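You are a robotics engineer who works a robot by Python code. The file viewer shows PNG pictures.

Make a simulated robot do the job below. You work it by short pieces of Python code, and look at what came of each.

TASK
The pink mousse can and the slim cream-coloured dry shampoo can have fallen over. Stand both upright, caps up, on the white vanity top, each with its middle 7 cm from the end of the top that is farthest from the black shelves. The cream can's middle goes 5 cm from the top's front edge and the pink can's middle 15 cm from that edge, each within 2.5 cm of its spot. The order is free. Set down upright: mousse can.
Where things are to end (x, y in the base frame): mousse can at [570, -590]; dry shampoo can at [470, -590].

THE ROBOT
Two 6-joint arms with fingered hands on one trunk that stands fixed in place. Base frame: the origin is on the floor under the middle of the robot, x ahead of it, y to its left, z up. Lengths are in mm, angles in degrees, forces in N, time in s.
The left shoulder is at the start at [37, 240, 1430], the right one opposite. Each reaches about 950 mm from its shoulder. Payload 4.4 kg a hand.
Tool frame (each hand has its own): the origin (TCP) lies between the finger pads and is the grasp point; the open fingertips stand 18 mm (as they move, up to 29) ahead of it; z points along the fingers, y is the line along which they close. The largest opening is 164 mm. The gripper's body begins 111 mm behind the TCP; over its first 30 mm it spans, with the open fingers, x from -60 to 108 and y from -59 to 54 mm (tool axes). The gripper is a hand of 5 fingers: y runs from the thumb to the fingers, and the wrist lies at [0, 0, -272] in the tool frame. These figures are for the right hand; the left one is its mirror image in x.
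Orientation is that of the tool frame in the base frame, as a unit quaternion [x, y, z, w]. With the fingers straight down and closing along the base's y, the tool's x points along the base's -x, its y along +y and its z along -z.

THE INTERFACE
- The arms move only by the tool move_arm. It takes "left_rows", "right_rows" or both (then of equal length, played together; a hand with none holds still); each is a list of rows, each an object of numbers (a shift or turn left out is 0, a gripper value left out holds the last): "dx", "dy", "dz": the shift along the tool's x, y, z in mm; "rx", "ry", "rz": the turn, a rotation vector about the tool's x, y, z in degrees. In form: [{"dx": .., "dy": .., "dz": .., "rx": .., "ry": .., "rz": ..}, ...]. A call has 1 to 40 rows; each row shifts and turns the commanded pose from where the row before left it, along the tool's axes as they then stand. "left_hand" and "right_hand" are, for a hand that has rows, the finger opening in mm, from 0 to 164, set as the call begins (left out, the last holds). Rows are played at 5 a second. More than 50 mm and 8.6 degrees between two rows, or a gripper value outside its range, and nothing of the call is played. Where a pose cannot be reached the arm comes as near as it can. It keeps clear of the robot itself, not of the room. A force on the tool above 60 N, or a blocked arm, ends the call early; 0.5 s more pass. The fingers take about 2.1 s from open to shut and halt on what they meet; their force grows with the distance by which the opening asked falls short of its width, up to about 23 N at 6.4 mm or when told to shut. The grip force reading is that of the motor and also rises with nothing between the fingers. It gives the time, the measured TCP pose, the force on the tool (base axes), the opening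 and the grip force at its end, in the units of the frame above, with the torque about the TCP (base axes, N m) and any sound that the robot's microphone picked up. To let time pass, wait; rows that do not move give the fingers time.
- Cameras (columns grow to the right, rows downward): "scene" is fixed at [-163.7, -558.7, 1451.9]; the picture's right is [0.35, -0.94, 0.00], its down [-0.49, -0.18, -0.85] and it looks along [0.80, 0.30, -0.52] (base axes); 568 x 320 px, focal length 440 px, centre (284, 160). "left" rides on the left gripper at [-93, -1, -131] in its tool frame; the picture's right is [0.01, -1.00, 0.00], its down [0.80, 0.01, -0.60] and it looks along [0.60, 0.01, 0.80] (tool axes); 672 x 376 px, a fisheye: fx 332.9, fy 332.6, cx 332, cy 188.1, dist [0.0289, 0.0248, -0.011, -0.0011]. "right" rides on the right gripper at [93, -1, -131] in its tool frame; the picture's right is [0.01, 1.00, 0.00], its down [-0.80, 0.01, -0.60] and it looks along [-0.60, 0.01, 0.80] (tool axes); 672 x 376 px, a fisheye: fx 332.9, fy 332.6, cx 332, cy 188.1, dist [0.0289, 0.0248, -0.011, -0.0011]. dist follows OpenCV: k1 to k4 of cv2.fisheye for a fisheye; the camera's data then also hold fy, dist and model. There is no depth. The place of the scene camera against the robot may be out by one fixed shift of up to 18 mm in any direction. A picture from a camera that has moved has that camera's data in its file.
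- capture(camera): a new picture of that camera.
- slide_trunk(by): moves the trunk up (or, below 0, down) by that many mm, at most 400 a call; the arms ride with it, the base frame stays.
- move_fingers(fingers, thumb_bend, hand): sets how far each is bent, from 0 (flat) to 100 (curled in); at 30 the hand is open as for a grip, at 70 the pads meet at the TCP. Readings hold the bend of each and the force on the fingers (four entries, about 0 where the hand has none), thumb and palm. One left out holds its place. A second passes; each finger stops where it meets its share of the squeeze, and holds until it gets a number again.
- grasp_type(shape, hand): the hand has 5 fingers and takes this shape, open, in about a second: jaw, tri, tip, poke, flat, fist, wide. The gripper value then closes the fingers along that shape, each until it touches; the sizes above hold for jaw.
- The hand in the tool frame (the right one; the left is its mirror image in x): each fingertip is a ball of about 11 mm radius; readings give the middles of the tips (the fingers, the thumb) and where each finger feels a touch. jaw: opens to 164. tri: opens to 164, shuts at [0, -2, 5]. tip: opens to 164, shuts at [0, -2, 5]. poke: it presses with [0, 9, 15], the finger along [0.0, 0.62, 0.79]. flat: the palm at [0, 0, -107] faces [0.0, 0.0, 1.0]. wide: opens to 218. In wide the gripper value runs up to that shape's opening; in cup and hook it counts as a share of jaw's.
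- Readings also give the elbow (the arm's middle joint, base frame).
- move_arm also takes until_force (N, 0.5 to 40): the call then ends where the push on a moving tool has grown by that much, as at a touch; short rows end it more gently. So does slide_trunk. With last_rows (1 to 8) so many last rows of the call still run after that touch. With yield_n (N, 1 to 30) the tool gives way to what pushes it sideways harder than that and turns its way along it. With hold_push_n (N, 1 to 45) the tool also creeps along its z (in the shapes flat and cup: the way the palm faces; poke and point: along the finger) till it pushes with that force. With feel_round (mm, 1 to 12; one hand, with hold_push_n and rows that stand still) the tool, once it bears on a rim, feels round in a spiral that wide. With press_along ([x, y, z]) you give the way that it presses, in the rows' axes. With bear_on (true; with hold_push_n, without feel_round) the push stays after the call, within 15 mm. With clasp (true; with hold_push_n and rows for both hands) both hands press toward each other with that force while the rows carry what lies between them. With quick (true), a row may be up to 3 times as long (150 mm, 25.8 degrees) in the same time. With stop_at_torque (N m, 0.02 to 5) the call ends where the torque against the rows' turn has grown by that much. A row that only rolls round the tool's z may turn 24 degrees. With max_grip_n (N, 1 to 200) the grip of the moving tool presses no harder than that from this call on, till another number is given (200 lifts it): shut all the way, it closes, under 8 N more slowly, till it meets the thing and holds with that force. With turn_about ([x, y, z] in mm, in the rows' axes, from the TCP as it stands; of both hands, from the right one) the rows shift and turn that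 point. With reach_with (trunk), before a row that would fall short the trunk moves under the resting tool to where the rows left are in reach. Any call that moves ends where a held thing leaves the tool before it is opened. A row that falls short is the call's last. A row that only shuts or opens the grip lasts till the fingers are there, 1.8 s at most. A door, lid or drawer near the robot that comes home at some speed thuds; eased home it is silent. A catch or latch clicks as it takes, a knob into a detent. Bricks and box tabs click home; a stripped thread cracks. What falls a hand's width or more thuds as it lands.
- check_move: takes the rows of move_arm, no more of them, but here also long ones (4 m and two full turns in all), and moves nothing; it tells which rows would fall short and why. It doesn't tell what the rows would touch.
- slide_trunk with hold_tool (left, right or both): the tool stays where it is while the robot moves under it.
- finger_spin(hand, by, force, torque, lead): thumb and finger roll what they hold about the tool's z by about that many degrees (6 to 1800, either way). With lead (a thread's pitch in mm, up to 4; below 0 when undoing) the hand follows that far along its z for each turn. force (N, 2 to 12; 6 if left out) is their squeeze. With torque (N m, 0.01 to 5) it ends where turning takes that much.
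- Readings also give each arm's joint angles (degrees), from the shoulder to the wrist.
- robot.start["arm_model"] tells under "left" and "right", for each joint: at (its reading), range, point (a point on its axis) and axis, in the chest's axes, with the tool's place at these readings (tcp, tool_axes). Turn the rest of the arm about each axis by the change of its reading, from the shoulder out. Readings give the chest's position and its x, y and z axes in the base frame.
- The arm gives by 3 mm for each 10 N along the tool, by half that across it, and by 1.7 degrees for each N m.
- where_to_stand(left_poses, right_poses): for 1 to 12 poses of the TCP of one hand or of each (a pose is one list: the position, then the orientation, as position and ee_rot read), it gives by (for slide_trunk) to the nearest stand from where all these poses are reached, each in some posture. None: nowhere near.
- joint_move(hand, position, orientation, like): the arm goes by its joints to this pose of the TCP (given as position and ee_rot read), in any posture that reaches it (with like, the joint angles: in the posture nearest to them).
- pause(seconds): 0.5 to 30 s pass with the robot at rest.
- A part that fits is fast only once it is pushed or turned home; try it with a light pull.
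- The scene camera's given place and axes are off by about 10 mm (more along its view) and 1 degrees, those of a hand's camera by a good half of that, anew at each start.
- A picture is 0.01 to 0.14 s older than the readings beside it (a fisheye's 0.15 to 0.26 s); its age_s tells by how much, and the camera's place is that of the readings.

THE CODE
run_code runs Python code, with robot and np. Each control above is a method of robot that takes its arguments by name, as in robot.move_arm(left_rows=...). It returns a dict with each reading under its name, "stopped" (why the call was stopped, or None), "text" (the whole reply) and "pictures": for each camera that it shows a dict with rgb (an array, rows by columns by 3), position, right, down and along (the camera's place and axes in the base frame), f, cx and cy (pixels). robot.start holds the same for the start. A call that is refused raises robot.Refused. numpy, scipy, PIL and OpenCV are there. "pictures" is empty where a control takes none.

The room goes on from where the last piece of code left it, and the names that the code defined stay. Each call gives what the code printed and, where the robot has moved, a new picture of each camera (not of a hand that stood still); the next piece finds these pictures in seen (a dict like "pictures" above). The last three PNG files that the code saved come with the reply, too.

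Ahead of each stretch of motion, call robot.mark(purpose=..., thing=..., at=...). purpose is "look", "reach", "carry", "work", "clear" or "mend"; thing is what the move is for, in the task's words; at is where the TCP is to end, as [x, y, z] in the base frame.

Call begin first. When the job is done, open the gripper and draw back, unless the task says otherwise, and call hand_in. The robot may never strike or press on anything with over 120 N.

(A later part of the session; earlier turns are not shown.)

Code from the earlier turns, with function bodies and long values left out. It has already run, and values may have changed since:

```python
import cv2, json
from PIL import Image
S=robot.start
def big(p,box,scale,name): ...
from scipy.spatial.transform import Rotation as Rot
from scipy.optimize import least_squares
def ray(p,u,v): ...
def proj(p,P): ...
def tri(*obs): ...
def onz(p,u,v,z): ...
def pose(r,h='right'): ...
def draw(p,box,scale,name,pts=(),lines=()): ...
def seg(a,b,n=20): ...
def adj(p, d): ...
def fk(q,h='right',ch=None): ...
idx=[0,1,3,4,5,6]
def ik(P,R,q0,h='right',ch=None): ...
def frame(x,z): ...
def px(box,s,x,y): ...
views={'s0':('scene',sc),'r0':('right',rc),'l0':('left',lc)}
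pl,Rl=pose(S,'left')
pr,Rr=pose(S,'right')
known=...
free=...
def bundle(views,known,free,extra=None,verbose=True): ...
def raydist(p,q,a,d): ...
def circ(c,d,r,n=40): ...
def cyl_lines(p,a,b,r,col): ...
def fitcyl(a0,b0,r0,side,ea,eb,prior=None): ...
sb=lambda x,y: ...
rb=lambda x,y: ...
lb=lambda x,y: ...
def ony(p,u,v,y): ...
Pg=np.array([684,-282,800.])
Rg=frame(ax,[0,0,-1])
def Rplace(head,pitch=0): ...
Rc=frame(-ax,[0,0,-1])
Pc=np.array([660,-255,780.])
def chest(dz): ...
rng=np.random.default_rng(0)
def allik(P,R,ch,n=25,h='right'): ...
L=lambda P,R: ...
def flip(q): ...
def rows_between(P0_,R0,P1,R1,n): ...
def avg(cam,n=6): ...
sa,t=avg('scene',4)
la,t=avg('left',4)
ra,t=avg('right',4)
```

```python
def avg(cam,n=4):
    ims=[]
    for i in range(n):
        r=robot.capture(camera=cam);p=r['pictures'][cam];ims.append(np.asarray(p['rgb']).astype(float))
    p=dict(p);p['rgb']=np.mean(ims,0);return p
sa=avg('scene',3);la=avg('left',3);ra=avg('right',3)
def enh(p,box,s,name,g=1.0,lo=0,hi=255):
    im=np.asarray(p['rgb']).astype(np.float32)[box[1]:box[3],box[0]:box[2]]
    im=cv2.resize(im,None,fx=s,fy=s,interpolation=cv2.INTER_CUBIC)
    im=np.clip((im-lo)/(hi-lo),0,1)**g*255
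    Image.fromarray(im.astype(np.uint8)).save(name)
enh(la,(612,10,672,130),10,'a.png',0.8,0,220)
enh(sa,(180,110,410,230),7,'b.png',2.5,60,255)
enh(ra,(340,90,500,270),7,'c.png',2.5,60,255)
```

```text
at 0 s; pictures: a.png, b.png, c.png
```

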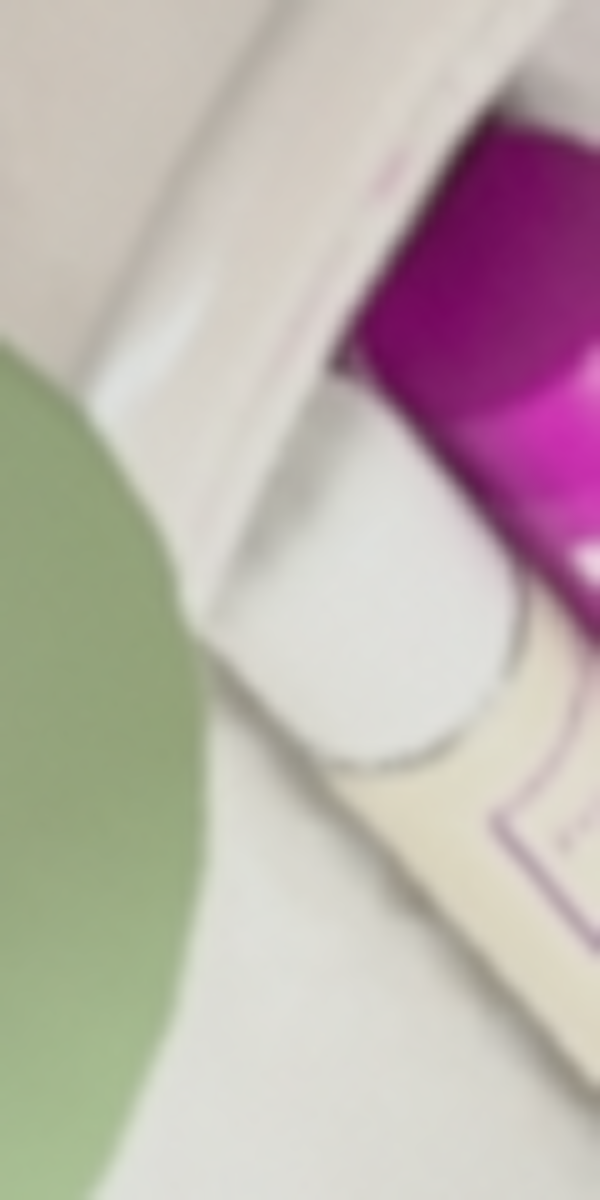

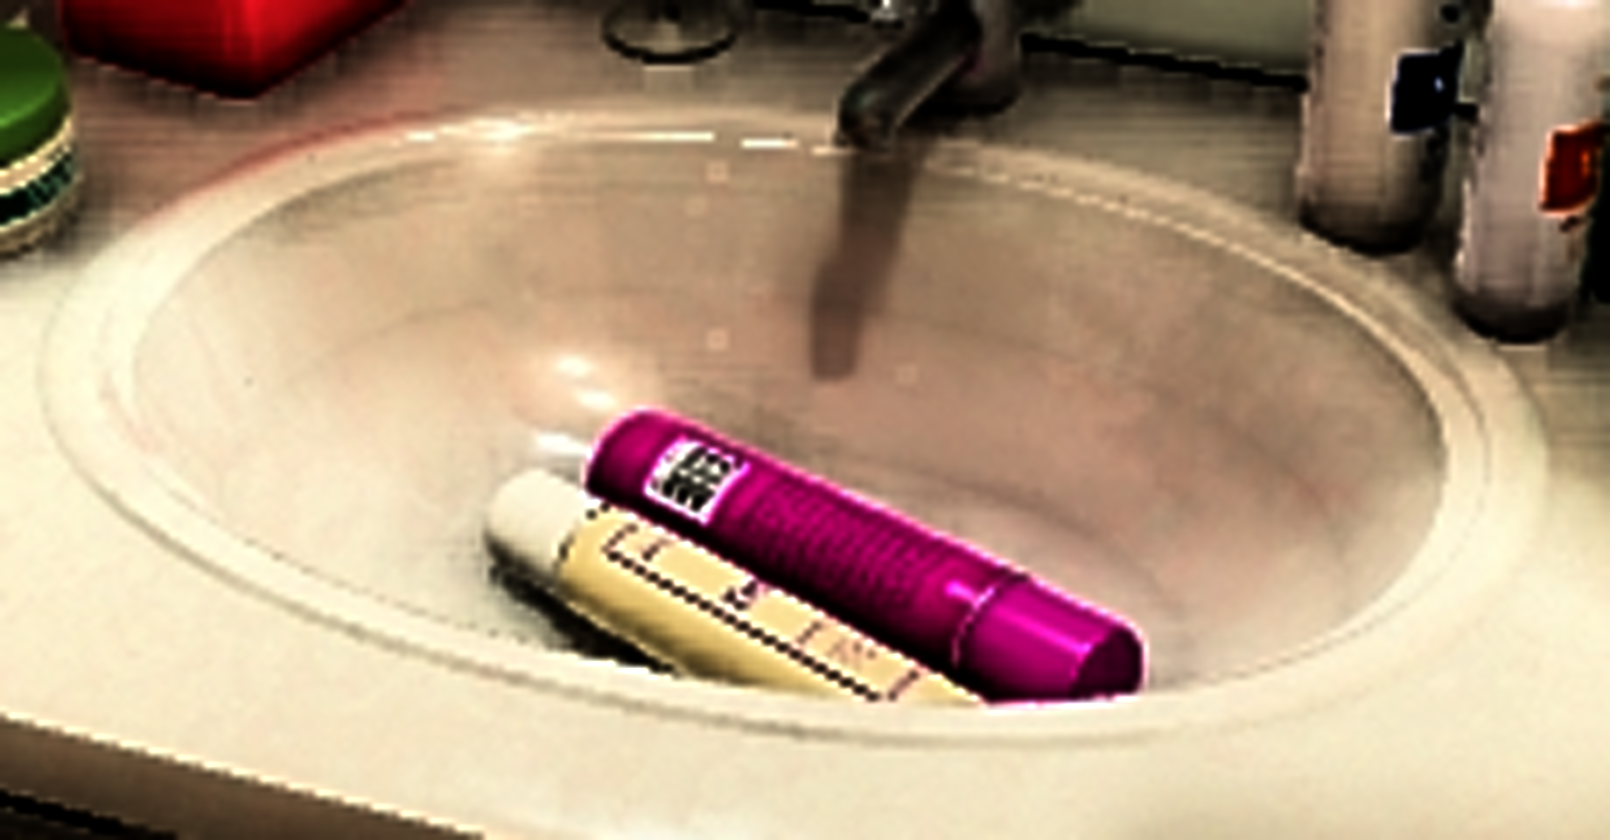

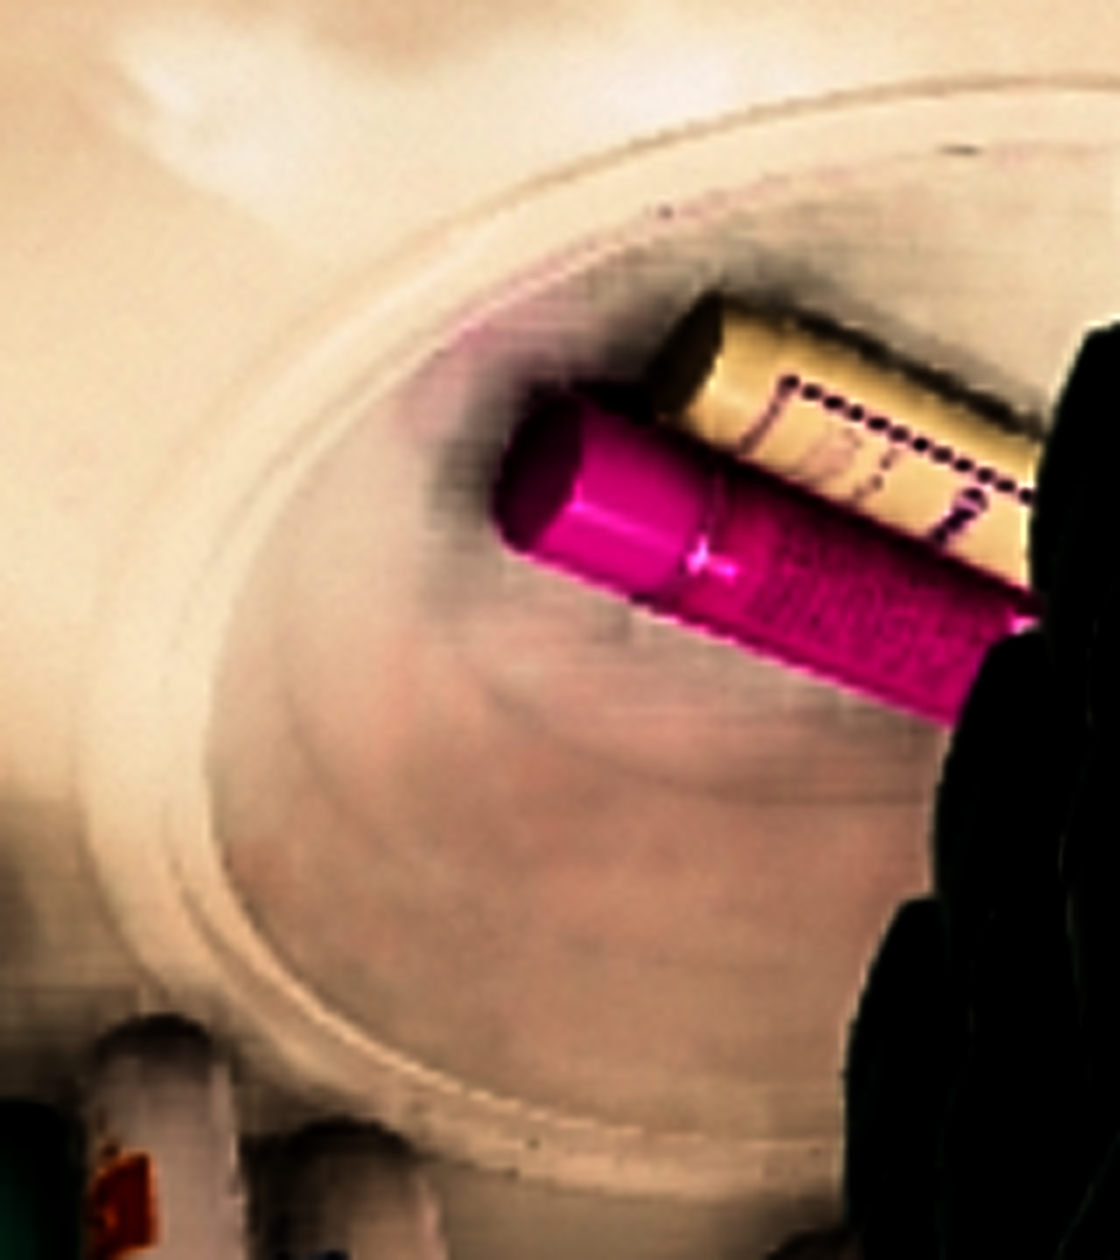

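```python
def polyd(C,q):
    A=C[:-1];B=C[1:];AB=B-A;t=np.clip(((q-A)*AB).sum(1)/np.maximum((AB*AB).sum(1),1e-12),0,1)
    d=np.linalg.norm(A+AB*t[:,None]-q,axis=1);i=d.argmin()
    s=np.sign(AB[i,0]*(q-A[i])[1]-AB[i,1]*(q-A[i])[0]);return d[i]*s
def cylres(V,x,obs):
    a,b,r=x[:3],x[3:6],x[6];d=(b-a)/np.linalg.norm(b-a);res=[]
    for v,q in obs['side']:
        p=V[v];res.append((raydist(p,q,a,d)-r)*p['f']/np.linalg.norm((a+b)/2-p['position']))
    for key,c in(('cap',a),('base',b),('ring',a+d*x[7])):
        for v,q in obs.get(key,[]): res.append(polyd(proj(V[v],circ(c,d,r,60)),np.array(q)))
    return np.array(res)
lb2=lambda x,y:(612+x/10,10+y/10)
OP={'side':[('s0',sb(480,205)),('s0',sb(720,312)),('s0',sb(930,407)),('s0',sb(1080,477)),('r0',rb(330,620)),('r0',rb(600,730)),('r0',rb(850,833)),('r0',rb(420,432)),('r0',rb(470,452)),('r0',rb(700,562)),('r0',rb(930,662)),('l0',lb2(400,400)),('l0',lb2(500,525)),('l0',lb2(590,635))],
 'cap':[('s0',sb(1131,545)),('s0',sb(1032,570)),('s0',sb(1100,492)),('r0',rb(279,555)),('r0',rb(388,490)),('r0',rb(365,425))],
 'base':[('s0',sb(342,275)),('s0',sb(375,215)),('s0',sb(420,190)),('l0',lb2(520,125)),('l0',lb2(590,145)),('l0',lb2(470,420)),('l0',lb2(570,375))],
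 'ring':[('s0',sb(866,530)),('s0',sb(890,465)),('s0',sb(940,428)),('r0',rb(567,530)),('r0',rb(540,630)),('r0',rb(490,680))]}
OC={'side':[('s0',sb(300,440)),('s0',sb(460,550)),('s0',sb(420,347)),('s0',sb(650,464)),('s0',sb(880,585)),('r0',rb(620,308)),('r0',rb(950,468)),('l0',lb2(260,700)),('l0',lb2(420,885)),('l0',lb2(590,1075))],
 'cap':[('s0',sb(195,345)),('s0',sb(225,290))],
 'base':[('r0',rb(555,290)),('r0',rb(474,415)),('r0',rb(567,350))],
 'ring':[('s0',sb(298,410)),('s0',sb(315,360)),('s0',sb(350,330)),('l0',lb2(525,590)),('l0',lb2(490,710)),('l0',lb2(380,768))]}
def bundle2(views,known,free,OP,OC,xp,xc,contact=True,extra=None):
    names=list(free);cams=['scene','right','left']
    x0=np.r_[np.zeros(18),875.,xp,xc,np.concatenate([tri(*[(views[v][1],*q) for v,q in free[n]])[0] for n in names])]
    def unpack(x):
        D={c:x[6*i:6*i+6] for i,c in enumerate(cams)}
        V={k:adj(p,D[c]) for k,(c,p) in views.items()}
        return D,V,x[18],x[19:27],x[27:35],{n:x[35+3*i:38+3*i] for i,n in enumerate(names)}
    def f(x):
        D,V,zt,a,b,X=unpack(x);r=[]
        r+=list(D['scene']/np.array([10,10,14,.7,.7,.7]))+list(D['right']/np.array([3.5,3.5,5,.45,.45,.45]))+list(D['left']/np.array([3.5,3.5,5,.45,.45,.45]))
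        for v,P,q,s in known: r+=list((proj(V[v],P)[0]-q)/s)
        for n in names:
            for v,q in free[n]: r+=list((proj(V[v],X[n])[0]-q)/0.8)
        r+=list((X['FR']-[420,-660,zt])/2)+[(X['FL'][0]-420)/2,(X['FL'][2]-zt)/1]
        r+=list(cylres(V,a,OP)/.6)+list(cylres(V,b,OC)/.6)+list((a-xp)/50)+list((b-xc)/50)
        if extra: r+=list(extra(V,X,zt))
        return np.array(r)
    s=least_squares(f,x0,loss='soft_l1');D,V,zt,a,b,X=unpack(s.x)
    sd=np.sqrt(np.diag(np.linalg.inv(s.jac.T@s.jac)))
    print('cost',round(s.cost,1),len(s.fun),'ztop',round(zt,1),sd[18].round(1))
    for c in D: print(c,np.round(D[c],2).tolist())
    for n,c,o,k in(('pink',a,OP,19),('cream',b,OC,27)):
        print(n,c,'len',np.linalg.norm(c[:3]-c[3:6]).round(1),'sd',sd[k:k+8]);print('  res',cylres(V,c,o))
    d=(a[3:6]-a[:3]);d/=np.linalg.norm(d)
    for e in(b[3:6],b[:3]):
        w=e-a[:3];s_=w@d;w=w-d*s_;print('cream end along',s_.round(1),'offset',w,np.linalg.norm(w).round(1))
    return D,V,zt,a,b,X
D,V,zt,xp,xc,X=bundle2(views,known,free,OP,OC,np.r_[641,-389,801,722,-180,795,22.5,50],np.r_[686,-158,786,616,-345,780,20.7,35])
def showc(v,box,s,n): draw(V[v],box,s,n,lines=cyl_lines(V[v],xp[:3],xp[3:6],xp[6],(0,0,255))+cyl_lines(V[v],xc[:3],xc[3:6],xc[6],(255,0,0)))
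showc('s0',(230,150,370,230),8,'a.png');showc('r0',(380,100,560,220),6,'b.png');showc('l0',(572,0,672,160),6,'c.png')
```

```text
cost 15.3 145 ztop 875.5 3.1
scene [-0.45, 6.78, 4.43, -0.59, -0.19, 0.38]
right [-0.91, -1.72, -4.03, 0.43, -0.25, -0.25]
left [0.7, 4.3, -1.88, -0.27, 0.34, 0.22]
pink [ 644.3 -388.3  797.2  730.4 -183.1  785.    22.7   46.6] len 222.9 sd [3.7 2.  4.9 3.2 2.4 4.3 0.4 1.3]
  res [ 0.2  0.4  0.3  0.1 -0.4 -0.1  0.2  0.6  0.7 -0.2  0.  -0.2  0.1 -0.1 -0.2 -0.3  0.1 -0.4 -0.5 -0.9  0.2 -0.2 -0.4 -0.4  0.3 -0.3  0.1 -0.3 -0.1
 -0.5  0.3  0.1  0.3]
cream [ 691.7 -155.2  781.7  615.5 -345.1  778.6   20.4   37.3] len 204.6 sd [3.3 2.6 4.4 4.6 2.8 6.2 0.8 2.1]
  res [-1.3  0.3 -0.8 -0.   0.3  0.2  0.5 -0.   0.6  0.2 -0.1  0.1  1.   0.3  0.6  0.1 -0.2  0.2  0.4  0.  -0.3]
cream end along 29.7 offset [-40.2  15.9 -17. ] 46.4
cream end along 233.8 offset [-42.9  17.8  -2.7] 46.6
at 0 s; pictures: a.png, b.png, c.png
```

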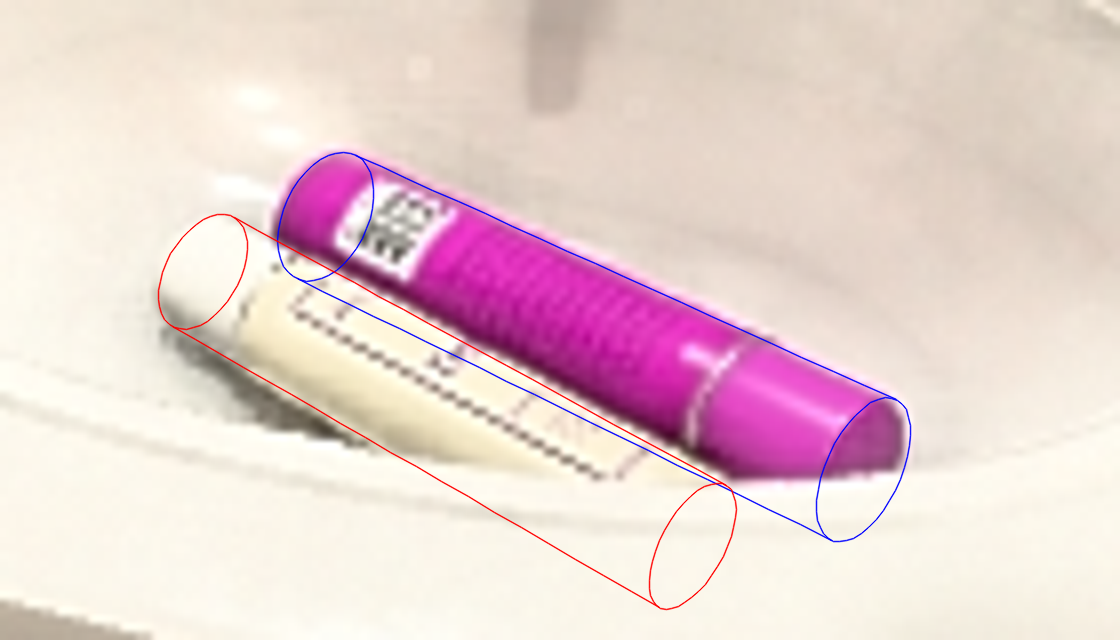

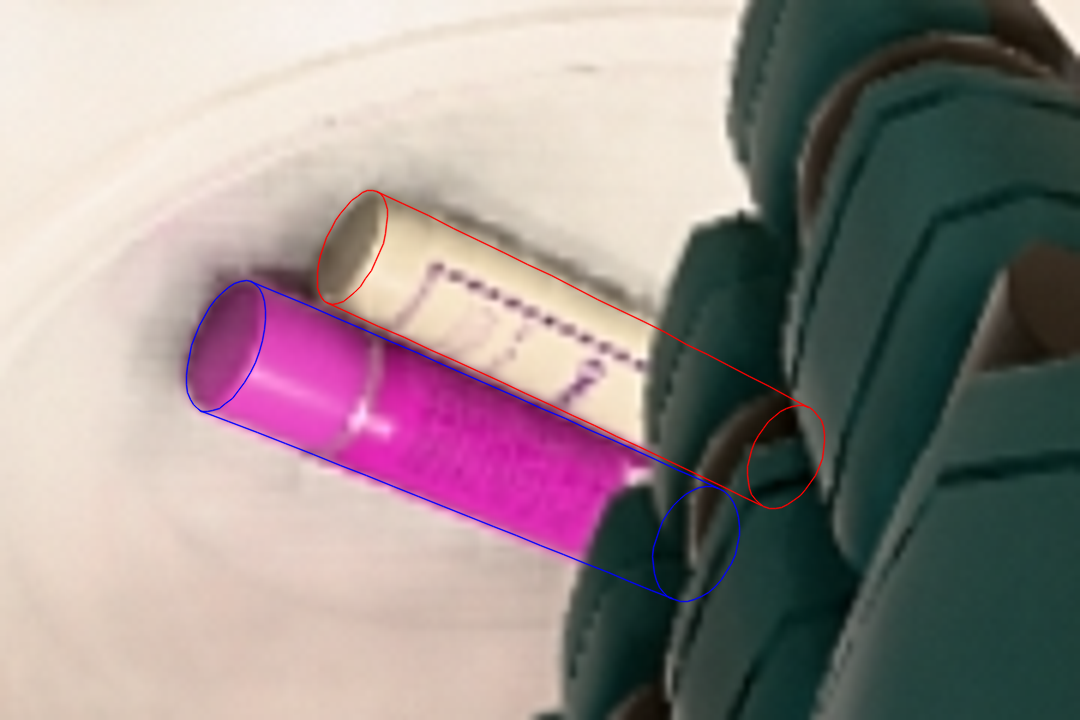

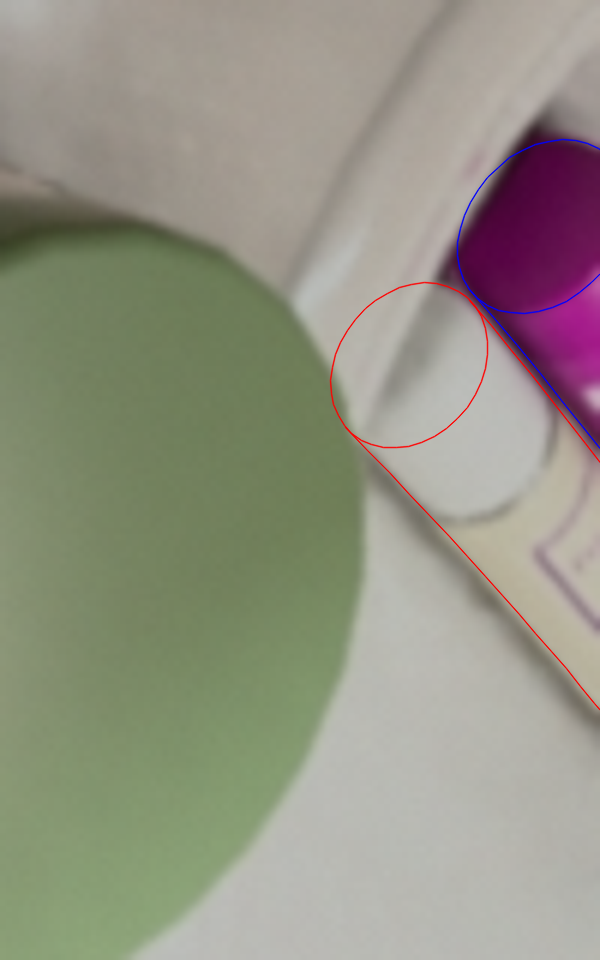

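```python
def unit(v): v=np.array(v,float);return v/np.linalg.norm(v)
a_=unit((xp[3:6]-xp[:3])*[1,1,0]);n_=np.array([a_[1],-a_[0],0])
def RT(pitch,lean,a=None):
    a=a_ if a is None else a
    return frame(a,[0,0,-1])*Rot.from_euler('x',-lean,degrees=True)*Rot.from_euler('y',-pitch,degrees=True)
print(RT(12,8).as_matrix().round(2).tolist())
q0=np.array(S['right_joint angles'])
qs=[55,15,0,35,15,-90,25]
for dz in(-120,-150,-180):
    print('--',dz)
    for n,P,R in(('hover',xp[:3]+10*a_+[0,0,110],RT(12,8)),('entry',xp[:3]+10*a_+[0,0,12],RT(12,8)),('grasp',xp[:3]+68*a_+25*n_+[0,0,8],RT(-3,8)),('lift',xp[:3]+68*a_+[0,0,150],RT(-3,8)),('cream',[665,-255,790],RT(0,5))):
        q,e=ik(P,R,qs,ch=chest(dz));print(n,P,q,round(e,1))
    q,e=ik(pl,Rl,S['left_joint angles'],'left',chest(dz));print('left hold',q,round(e,1),fk(q,'left',chest(dz))[2][3])
def jpath(qa,qb,ch,show=True):
    Pa,Pb=fk(qa,ch=ch)[0],fk(qb,ch=ch)[0];dm=0
    for t in np.linspace(0,1,11):
        P,R,J=fk(qa+(qb-qa)*t,ch=ch);s=np.clip((P-Pa)@(Pb-Pa)/((Pb-Pa)@(Pb-Pa)),0,1);d=np.linalg.norm(P-Pa-s*(Pb-Pa));dm=max(dm,d)
        if show: print(round(t,1),P,np.round(R.apply([0,0,1]),2).tolist(),'elbow',J[3],'dev',round(d))
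    return dm
qh,e=ik(xp[:3]+10*a_+[0,0,260],RT(12,8),qs,ch=chest(0));print(qh,e)
jpath(q0,qh,chest(0))
enh(la,(0,130,100,376),4,'a.png',0.6,0,200)
enh(sa,(0,0,160,160),6,'b.png',0.7,0,255)
```

```text
[[0.41, 0.91, 0.05], [0.89, -0.38, -0.24], [-0.21, 0.14, -0.97]]
-- -120
hover [ 648.2 -379.1  907.2] [  45.9   20.3    0.    62.6    5.5 -106.    23.5] 0.0
entry [ 648.2 -379.1  809.2] [ 43.8  17.2   0.   50.2   3.  -91.3  24.2] 0.0
grasp [ 693.7 -335.3  805.2] [ 48.6  19.1   0.   40.3  18.4 -80.8  20.9] 0.0
lift [ 670.6 -325.6  947.2] [  47.2   23.2    0.    67.3   22.2 -105.6   27.4] 0.0
cream [665, -255, 790] [ 46.2  10.7   0.   46.7  10.3 -87.2  27.9] 0.0
left hold [  55.5   15.7    0.    61.2   18.3 -115.    99.3] 5.2 [ 352.6  281.9 1137.4]
-- -150
hover [ 648.2 -379.1  907.2] [  47.4   21.3    0.    64.9    6.3 -109.8   23.3] 0.0
entry [ 648.2 -379.1  809.2] [ 43.9  18.1   0.   55.    3.7 -96.3  23.9] 0.0
grasp [ 693.7 -335.3  805.2] [ 48.1  20.    0.   46.2  18.9 -86.1  22. ] 0.0
lift [ 670.6 -325.6  947.2] [  49.1   24.3    0.    68.7   23.4 -108.9   28.2] 0.0
cream [665, -255, 790] [ 46.1  11.4   0.   52.1  10.8 -92.4  28.5] 0.0
left hold [  59.3   16.9    0.    57.2   19.9 -115.    99. ] 19.0 [ 364.6  282.4 1130.9]
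-- -180
hover [ 648.2 -379.1  907.2] [  49.1   22.4    0.    66.7    7.2 -113.3   23.1] 0.0
entry [ 648.2 -379.1  809.2] [  44.5   19.     0.    58.8    4.5 -100.8   23.7] 0.0
grasp [ 693.7 -335.3  805.2] [ 48.3  20.9   0.   50.7  19.6 -90.8  22.9] 0.0
lift [ 670.6 -325.6  947.2] [  51.3   25.4    0.    69.6   24.5 -112.    28.9] 0.0
cream [665, -255, 790] [ 46.5  12.1   0.   56.4  11.5 -97.1  29. ] 0.0
left hold [  64.9   17.9    0.    50.2   20.7 -115.    98.1] 30.8 [ 379.   278.1 1134.8]
[  47.4   21.3    0.    64.9    6.3 -109.8   23.3] 2.8150523022419007e-13
0.0 [ 412.2 -552.6 1213.6] [0.01, -0.0, -1.0] elbow [ 123.3 -503.4 1636.6] dev 0
0.1 [ 520.2 -555.2 1258.1] [0.48, 0.14, -0.87] elbow [  84.  -542.8 1598.1] dev 103
0.2 [ 600.3 -588.6 1336. ] [0.83, 0.15, -0.54] elbow [  58.9 -572.8 1544.9] dev 220
0.3 [ 639.3 -653.3 1410.6] [0.98, 0.0, -0.18] elbow [  50.8 -591.3 1482.3] dev 317
0.4 [ 643.2 -734.  1446.3] [0.96, -0.26, 0.08] elbow [  60.7 -596.5 1416.3] dev 375
0.5 [ 631.6 -804.2 1423.6] [0.83, -0.54, 0.15] elbow [  87.6 -587.  1352.9] dev 394
0.6 [ 624.9 -834.5 1346.8] [0.66, -0.75, 0.01] elbow [ 128.3 -562.3 1297.8] dev 378
0.7 [ 633.2 -803.3 1240.9] [0.51, -0.82, -0.28] elbow [ 178.1 -522.5 1255.6] dev 335
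0.8 [ 651.3 -705.1 1139.9] [0.38, -0.71, -0.59] elbow [ 231.3 -469.  1229.1] dev 265
0.9 [ 662.4 -554.  1073.7] [0.24, -0.49, -0.84] elbow [ 281.4 -403.6 1219.5] dev 152
1.0 [ 648.2 -379.1 1057.2] [0.05, -0.24, -0.97] elbow [ 322.4 -329.4 1226. ] dev 0
at 0 s; pictures: a.png, b.png
```

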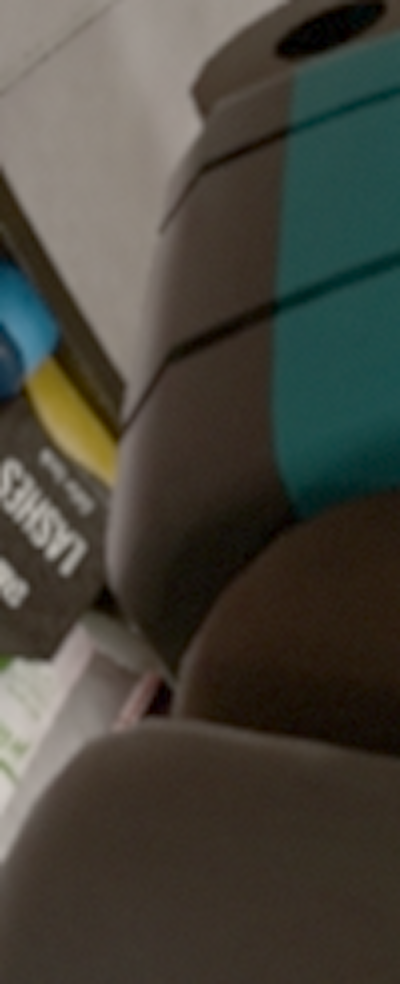

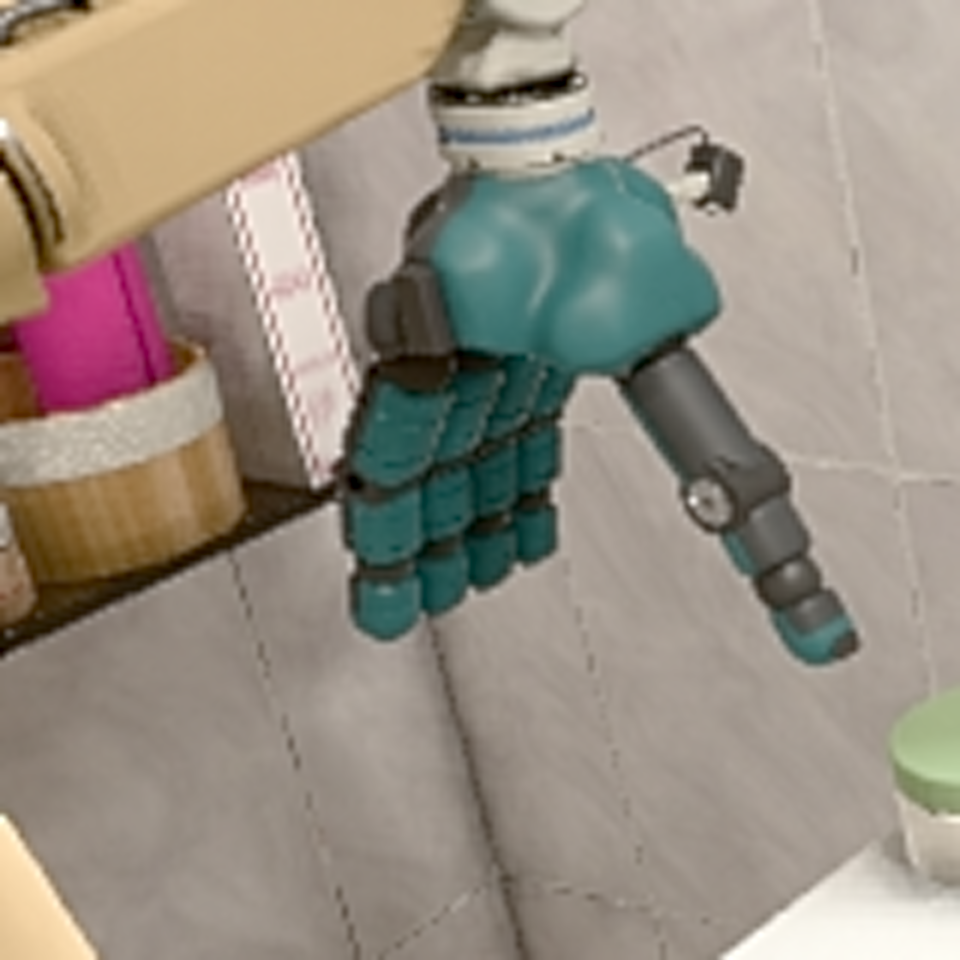

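```python
from scipy.optimize import minimize
Ph0=xp[:3]+10*a_+[0,0,210]
qh,e=ik(Ph0,RT(12,8),qs,ch=chest(0));print(qh)
HP=np.array([[43,105,18],[-43,105,18],[0,-110,15],[108,0,-131],[-64,0,-100],[0,0,-272.]])
def evalpath(qa,qb,n=13):
    F=[fk(qa+(qb-qa)*t,ch=chest(0)) for t in np.linspace(0,1,n)]
    Ps=np.array([f[0] for f in F]);Pa,Pb=Ps[0],Ps[-1]
    s=np.clip((Ps-Pa)@(Pb-Pa)/((Pb-Pa)@(Pb-Pa)),0,1);dev=np.linalg.norm(Ps-Pa-np.outer(s,Pb-Pa),axis=1).max()
    H=np.concatenate([f[0]+f[1].apply(HP) for f in F])
    # clearance to box of bottles
    lo=np.array([680,-660,875]);hi=np.array([950,-400,1065]);cl=np.linalg.norm(np.maximum(np.maximum(lo-H,H-hi),0),axis=1).min()
    return dev,np.linalg.norm(np.diff(Ps,axis=0),axis=1).sum(),cl,Ps[:,2].min()-min(Pa[2],Pb[2]),H[:,0].max()
def cost(x):
    q=np.zeros(7);q[idx]=x
    d1,l1_,c1,s1_,xm=evalpath(q0,q);d2,l2,c2,s2,xm2=evalpath(q,qh,7)
    return l1_+l2+5*max(0,d1-160)+5*max(0,110-c1)+5*max(0,90-c2)+5*max(0,-s1_-30)+20*max(0,q[5]+25)+20*max(0,q[1]-70)+0.5*(np.abs(q-q0).max()+np.abs(qh-q).max())+20*max(0,q[3]-125)
best=[]
for i in range(4):
    x0=np.array([rng.uniform(-20,30),rng.uniform(30,70),rng.uniform(80,120),rng.uniform(-60,40),-30,rng.uniform(0,80)])
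    s=minimize(cost,x0,method='Powell',options=dict(maxfev=900));q=np.zeros(7);q[idx]=s.x;best.append((s.fun,q))
    print(round(s.fun),q,fk(q,ch=chest(0))[0],np.round(evalpath(q0,q)),np.round(evalpath(q,qh)))
qv=min(best,key=lambda b:b[0])[1]
jpath(q0,qv,chest(0));jpath(qv,qh,chest(0))
```

```text
[  45.1   19.6    0.    60.8    4.9 -103.3   23.6]
1239 [ 11.2  29.9   0.  104.3 -28.7 -31.4  95.7] [ 695.5 -447.  1254.2] [ 50. 346. 110.  -9. 738.] [105. 356.   0.   0. 803.]
1218 [ -1.2  46.4   0.  100.9 -34.4 -25.   -0.6] [ 636.6 -559.1 1198.3] [ 37. 268. 110.   0. 687.] [127. 421.   0.  -4. 784.]
1272 [ 10.3  43.5   0.  101.1  17.2 -30.4  96.4] [ 701.1 -458.3 1207.5] [113. 434. 110.   0. 727.] [ 93. 307.   0.  -1. 802.]
1050 [-11.7  10.    0.  115.7 -36.1 -34.9  25. ] [ 549.6 -411.9 1072.6] [ 49. 279. 110.   0. 611.] [ 65. 225.   0. -48. 771.]
0.0 [ 412.2 -552.6 1213.6] [0.01, -0.0, -1.0] elbow [ 123.3 -503.4 1636.6] dev 0
0.1 [ 434.5 -534.2 1177.1] [0.21, 0.19, -0.96] elbow [  87.  -548.2 1587. ] dev 13
0.2 [ 460.8 -512.8 1153.6] [0.42, 0.32, -0.85] elbow [  52.5 -579.4 1526.9] dev 14
0.3 [ 488.  -493.  1141.8] [0.61, 0.4, -0.68] elbow [  21.9 -595.4 1459.2] dev 13
0.4 [ 513.1 -478.  1138.1] [0.77, 0.4, -0.5] elbow [  -3.4 -595.4 1387.4] dev 23
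0.5 [ 533.7 -468.7 1138. ] [0.89, 0.33, -0.31] elbow [ -22.3 -579.3 1315.2] dev 37
0.6 [ 548.3 -464.  1136.9] [0.97, 0.2, -0.16] elbow [ -34.2 -547.8 1246.4] dev 46
0.7 [ 556.3 -460.6 1130.8] [1.0, 0.04, -0.06] elbow [ -39.1 -502.2 1184.7] dev 49
0.8 [ 558.4 -454.  1117.6] [0.99, -0.13, -0.03] elbow [ -37.6 -444.6 1133.3] dev 42
0.9 [ 555.7 -439.3 1097.4] [0.95, -0.29, -0.08] elbow [ -30.4 -377.6 1094.9] dev 26
1.0 [ 549.6 -411.9 1072.6] [0.9, -0.4, -0.18] elbow [ -18.9 -304.2 1071.9] dev 0
0.0 [ 549.6 -411.9 1072.6] [0.9, -0.4, -0.18] elbow [ -18.9 -304.2 1071.9] dev 0
0.1 [ 575.2 -420.5 1042. ] [0.86, -0.43, -0.29] elbow [  18.  -310.8 1070.4] dev 22
0.2 [ 597.7 -426.2 1015. ] [0.8, -0.44, -0.4] elbow [  55.  -316.3 1072.5] dev 39
0.3 [ 617.  -429.2  992.7] [0.74, -0.45, -0.5] elbow [  91.9 -320.7 1078.3] dev 52
0.4 [ 632.5 -429.4  975.5] [0.66, -0.45, -0.6] elbow [ 128.2 -324.  1087.5] dev 61
0.5 [ 644.3 -427.1  964.2] [0.58, -0.44, -0.69] elbow [ 163.6 -326.2 1100.3] dev 65
0.6 [ 652.3 -422.2  959.2] [0.48, -0.42, -0.77] elbow [ 197.6 -327.4 1116.5] dev 65
0.7 [ 656.5 -414.8  960.7] [0.38, -0.39, -0.84] elbow [ 230.  -327.6 1135.9] dev 59
0.8 [ 657.1 -405.1  969.2] [0.27, -0.35, -0.9] elbow [ 260.3 -326.8 1158.4] dev 47
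0.9 [ 654.2 -393.1  984.7] [0.16, -0.3, -0.94] elbow [ 288.2 -325.2 1183.7] dev 27
1.0 [ 648.2 -379.1 1007.2] [0.05, -0.24, -0.97] elbow [ 313.5 -322.8 1211.5] dev 0
at 0 s; pictures: none, as the robot has not moved
```

```python
qv=np.array([-2,22,0,108,-25,-48,28.])
print(np.round(evalpath(q0,qv)))
Pv,Rv,J=fk(qv,ch=chest(0));print(Pv,Rv.apply([0,0,1])*100,J[3])
def brief(r,h='right'):
    print('t',r['t'],'stopped',r['stopped'])
    for k in('position','ee_rot','force','torque','grip_width','grasp_force','bend','finger forces','fingertips','joint angles'): print(' ',k,list(r[h+'_'+k]) if np.ndim(r[h+'_'+k]) else r[h+'_'+k])
ev=evalpath(q0,qv)
if ev[0]<120 and ev[2]>90:
    robot.mark(purpose='reach',thing='pink mousse can',at=[round(float(v)) for v in Pv])
    r=robot.joint_move(hand='right',position=[float(v) for v in Pv],orientation=[float(v) for v in Rv.as_quat()],like=[float(v) for v in qv])
    print(r['text'])
```

```text
[110. 366.  69.   0. 667.]
[ 591.9 -478.1 1060.1] [ 82.9 -46.2 -31.3] [  44.  -375.9 1090. ]
at 0 s; pictures: none, as the robot has not moved
```

```python
qv=np.array([-8,16,0,114,-29,-42,26.])
ev=evalpath(q0,qv);print(np.round(ev))
Pv,Rv,J=fk(qv,ch=chest(0));print(Pv,Rv.apply([0,0,1])*100,J[3])
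if ev[0]<120 and ev[2]>90:
    robot.mark(purpose='reach',thing='pink mousse can',at=[round(float(v)) for v in Pv])
    r=robot.joint_move(hand='right',position=[float(v) for v in Pv],orientation=[float(v) for v in Rv.as_quat()],like=[float(v) for v in qv])
    print(r['text'])
```

```text
[ 75. 308.  94.   0. 632.]
[ 564.7 -437.3 1066.9] [ 87.4 -41.3 -25.5] [   4.5 -340.8 1078.2]
t: 5.3
left_position: [653.8, 241.0, 979.4]
left_ee_rot: [0.0, 1.0, 0.001, -0.001]
left_force: [0.5, 0.0, -0.3]
left_torque: [0.0, 0.01, 0.01]
left_grip_width: 163.7
left_grasp_force: 0.0
left_shape: jaw
left_bend: [30.0, 30.0]
left_finger forces: [0.0, 0.0, 0.0, 0.0, 0.0, 0.0]
left_fingertips: [[-42.6, 93.1, 6.5], [-13.2, 93.2, 5.7], [13.9, 93.2, 6.3], [43.4, 92.7, 5.6], [-0.2, -96.9, 2.7]]
left_joint angles: [49.0, 12.2, 0.0, 53.5, 14.0, -100.9, 96.6]
left_elbow: [324.1, 272.2, 1225.1]
right_position: [565.7, -438.2, 1064.5]
right_ee_rot: [0.587, 0.532, 0.236, 0.563]
right_force: [0.2, 0.1, 0.7]
right_torque: [0.01, -0.03, 0.03]
right_grip_width: 163.9
right_grasp_force: 0.0
right_shape: jaw
right_bend: [30.0, 30.0]
right_finger forces: [0.1, 0.0, 0.0, 0.0, 0.0, 0.0]
right_fingertips: [[43.0, 92.7, 7.1], [14.7, 93.1, 6.7], [-13.7, 93.1, 7.6], [-42.9, 93.0, 6.7], [-0.3, -96.2, 4.0]]
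right_joint angles: [-8.1, 15.9, 0.0, 113.3, -29.6, -40.8, 26.6]
right_elbow: [-3.1, -340.4, 1082.9]
trunk travel left (down, up): [-675.0, 67.0]
chest position: [7.2, -0.4, 1422.3]
chest axes: [[1.0, 0.0, -0.0068], [0.0, 1.0, 0.0009], [0.0068, -0.0009, 1.0]]
at 5 s; pictures: scene, right
```

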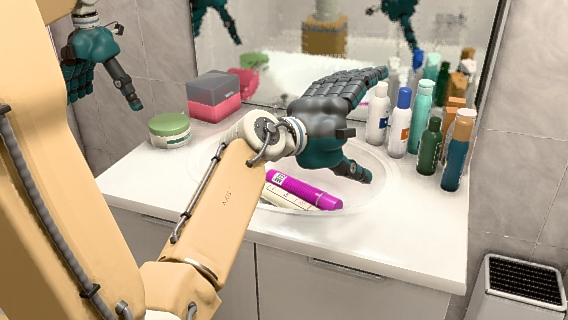

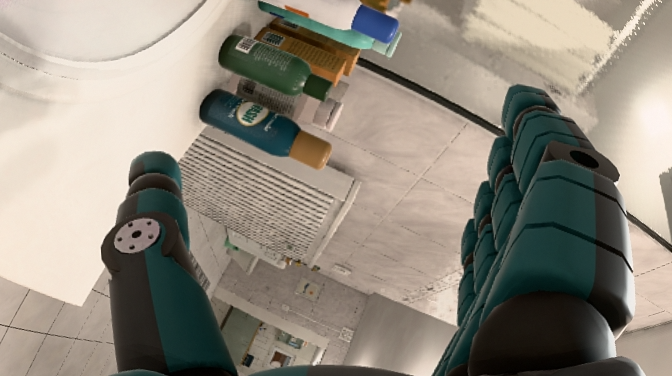

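```python
from scipy.spatial.transform import Slerp
from scipy.interpolate import CubicSpline
def torows(poses):
    out=[]
    for (p,r),(pn,rn) in zip(poses[:-1],poses[1:]):
        d=r.inv().apply(np.array(pn)-p);w=np.degrees((r.inv()*rn).as_rotvec())
        out.append(dict(zip(('dx','dy','dz','rx','ry','rz'),map(float,np.r_[d,w]))))
    return out
def ease(n,k=0.25):
    t=(np.arange(n)+.5)/n;v=np.minimum(1,np.minimum(t,1-t)/k*0.75+0.25);s=np.r_[0,np.cumsum(v)];return s/s[-1]
def line(P0_,R0,P1,R1,n):
    rv=(R0.inv()*R1).as_rotvec()
    return [(np.array(P0_)+(np.array(P1)-P0_)*s,R0*Rot.from_rotvec(rv*s)) for s in ease(n)]
def chest_of(r): return (np.array(r['chest position']),np.array(r['chest axes']).T)
def track(poses,r,every=3,ch=None):
    q=np.array(r['right_joint angles']);ch=ch or chest_of(r);Q=[]
    for i,(P,R) in enumerate(poses):
        q,e=ik(P,R,q,ch=ch);Q.append(q)
        if i%every==0 or i==len(poses)-1 or e>1: print(i,P,q,round(e,1),'elbow',fk(q,ch=ch)[2][3])
    print('max joint step',np.abs(np.diff(Q,axis=0)).max(0))
def rowmax(rows): return max(np.linalg.norm([w['dx'],w['dy'],w['dz']]) for w in rows),max(np.linalg.norm([w['rx'],w['ry'],w['rz']]) for w in rows)
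views['r1']=('right',seen['right']);R1=r
Rh=RT(15,12);Ph=xp[:3]+10*a_-Rh.apply([0,0,110])*0+[0,0,105+100]
path=line(*pose(r),Ph,Rh,14);track(path,r);rows=torows(path);print(rowmax(rows))
print(robot.check_move(right_rows=rows)['text'])
```

```text
0 [ 565.7 -438.2 1064.5] [ -6.9  16.6   0.  111.4 -29.2 -40.7  27.2] 0.0 elbow [   3.8 -341.3 1083.8]
3 [ 578.1 -429.3 1055.2] [ -0.9  15.1   0.  111.5 -22.9 -54.8  20.8] 0.0 elbow [  43.  -332.4 1081.8]
6 [ 599.7 -413.8 1038.8] [ 11.7  14.5   0.  105.4 -16.9 -76.9  18.2] 0.0 elbow [ 124.1 -324.4 1094.6]
9 [ 621.4 -398.3 1022.5] [ 25.3  15.6   0.   91.5 -10.7 -92.6  20.4] 0.0 elbow [ 206.3 -320.7 1130. ]
12 [ 641.5 -383.9 1007.3] [ 38.9  17.    0.   70.3  -3.5 -99.6  23.8] 0.0 elbow [ 277.7 -313.2 1183.5]
14 [ 648.2 -379.1 1002.2] [ 44.2  17.4   0.   60.6  -1.1 -99.9  24.7] 0.0 elbow [ 301.5 -308.2 1208. ]
max joint step [4.9 0.6 0.  7.6 2.6 7.9 2.3]
(np.float64(10.416214330865053), np.float64(5.605131787704999))
every row is in reach
right fingertips at the last pose, as now bent (base frame): [[750.0, -379.0, 1006.0], [738.0, -404.0, 1014.0], [726.0, -428.0, 1021.0], [713.0, -453.0, 1028.0], [561.0, -343.0, 981.0]]
at 5 s; pictures: scene
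```

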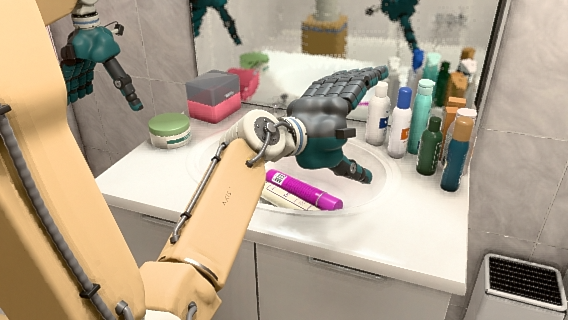

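```python
path=line(*pose(r),Ph,Rh,11);rows=torows(path);print(rowmax(rows))
robot.mark(purpose='reach',thing='pink mousse can',at=[round(float(v)) for v in Ph-[0,0,100]])
r=robot.move_arm(right_rows=rows,right_hand=62);brief(r)
views['r2']=('right',r['pictures']['right']);views['s2']=('scene',r['pictures']['scene']);R2=r
if r['stopped'] is None:
    r=robot.slide_trunk(by=-100,hold_tool='left');brief(r);brief(r,'left');print(r['chest position'],r['chest axes'],r['trunk travel left (down, up)'])
big(views['r2'][1],(0,0,672,376),2,'a.png')
```

```text
(np.float64(13.294080654331001), np.float64(7.153757756606817))
t 8.9 stopped None
  position [647.0, -379.8, 1004.7]
  ee_rot [0.83, 0.533, -0.051, 0.157]
  force [-0.1, 0.2, 0.2]
  torque [-0.03, 0.03, 0.02]
  grip_width 61.2
  grasp_force 0.1
  bend [55.0, 55.0]
  finger forces [0.0, 0.0, 0.1, 0.1, 0.0, 0.0]
  fingertips [[42.3, 42.0, 5.6], [13.8, 42.1, 6.0], [-13.8, 41.5, 5.8], [-42.9, 41.6, 6.7], [-0.2, -44.6, 3.7]]
  joint angles [42.1, 17.4, 0.0, 66.0, -1.2, -102.8, 24.8]
Traceback (most recent call last):
  File "code18", line 5, in <module>
    views['r2']=('right',r['pictures']['right']);views['s2']=('scene',r['pictures']['scene']);R2=r
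                         ~~~~~~~~~~~~~^^^^^^^^^
KeyError: 'right'
at 9 s; pictures: scene, right
```

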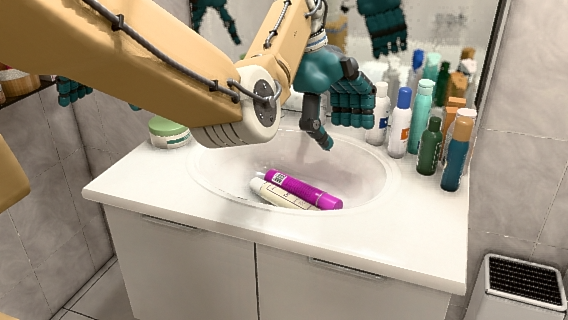

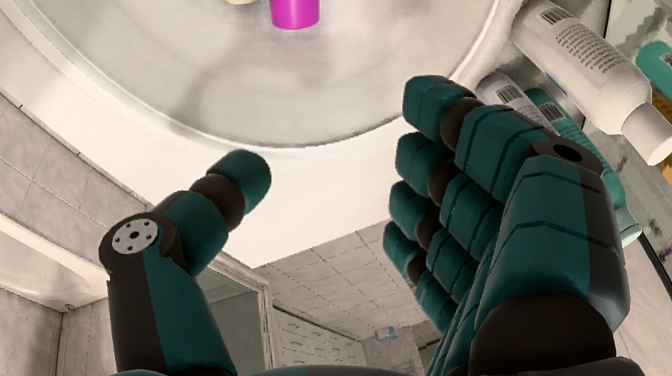

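```python
views['r2']=('right',seen['right']);views['s2']=('scene',seen['scene']);R2=r
print(r['pictures'].keys())
r=robot.slide_trunk(by=-100,hold_tool='left');brief(r);brief(r,'left');print(r['chest position'],r['chest axes'],r['trunk travel left (down, up)'])
```

```text
dict_keys([])
t 11.0 stopped None
  position [646.2, -378.9, 904.4]
  ee_rot [0.829, 0.533, -0.052, 0.158]
  force [-0.8, -0.2, 0.7]
  torque [0.01, -0.03, 0.02]
  grip_width 61.2
  grasp_force 0.1
  bend [55.0, 55.0]
  finger forces [0.0, 0.1, 0.0, 0.1, 0.0, 0.0]
  fingertips [[42.3, 42.0, 5.6], [13.8, 42.1, 6.0], [-13.8, 41.5, 5.8], [-42.9, 41.6, 6.7], [-0.2, -44.6, 3.7]]
  joint angles [42.2, 17.4, 0.0, 66.3, -1.2, -102.9, 24.9]
t 11.0 stopped None
  position [652.9, 241.9, 981.0]
  ee_rot [0.0, 1.0, 0.001, -0.001]
  force [0.0, -0.9, 0.2]
  torque [0.01, 0.0, 0.01]
  grip_width 163.7
  grasp_force 0.0
  bend [30.0, 30.0]
  finger forces [0.0, 0.0, 0.0, 0.0, 0.1, 0.1]
  fingertips [[-42.6, 93.1, 6.5], [-13.2, 93.2, 5.7], [13.9, 93.2, 6.3], [43.4, 92.7, 5.6], [-0.2, -96.9, 2.7]]
  joint angles [53.0, 15.1, 0.0, 63.8, 17.5, -114.5, 99.4]
[12.6, -1.1, 1325.4] [[0.9999, 0.0, -0.0145], [0.0, 1.0, 0.0004], [0.0145, -0.0004, 0.9999]] [-575.0, 167.0]
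at 11 s; pictures: scene, right
```

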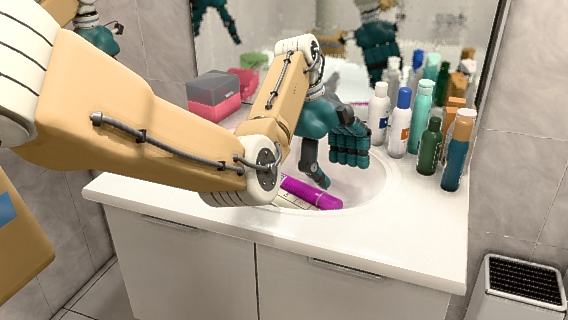

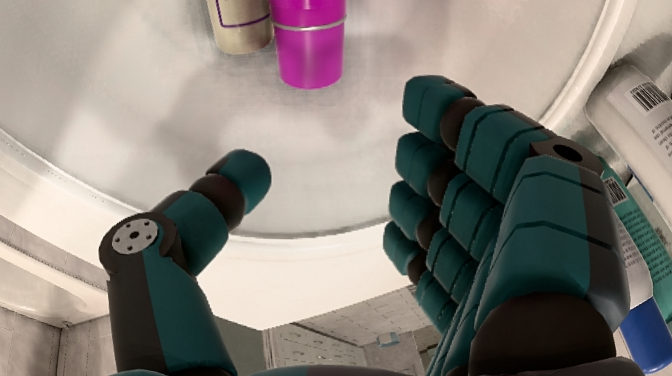

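```python
views['r3']=('right',seen['right']);views['s3']=('scene',seen['scene']);R3=r
def overlay(v,box,s,n,extra_pts=()):
    p=adj(views[v][1],D[views[v][0]])
    draw(p,box,s,n,pts=extra_pts,lines=cyl_lines(p,xp[:3],xp[3:6],xp[6],(0,0,255))+cyl_lines(p,xc[:3],xc[3:6],xc[6],(255,0,0)))
def tips(r):
    p,R=pose(r);return [(p+R.apply(t),11,(255,255,0)) for t in r['right_fingertips']]
enh(views['r3'][1],(180,0,380,110),7,'a.png')
enh(views['r2'][1],(190,0,350,60),8,'b.png')
overlay('s3',(260,80,400,220),8,'c.png',tips(r))
```

```text
at 11 s; pictures: a.png, b.png, c.png
```

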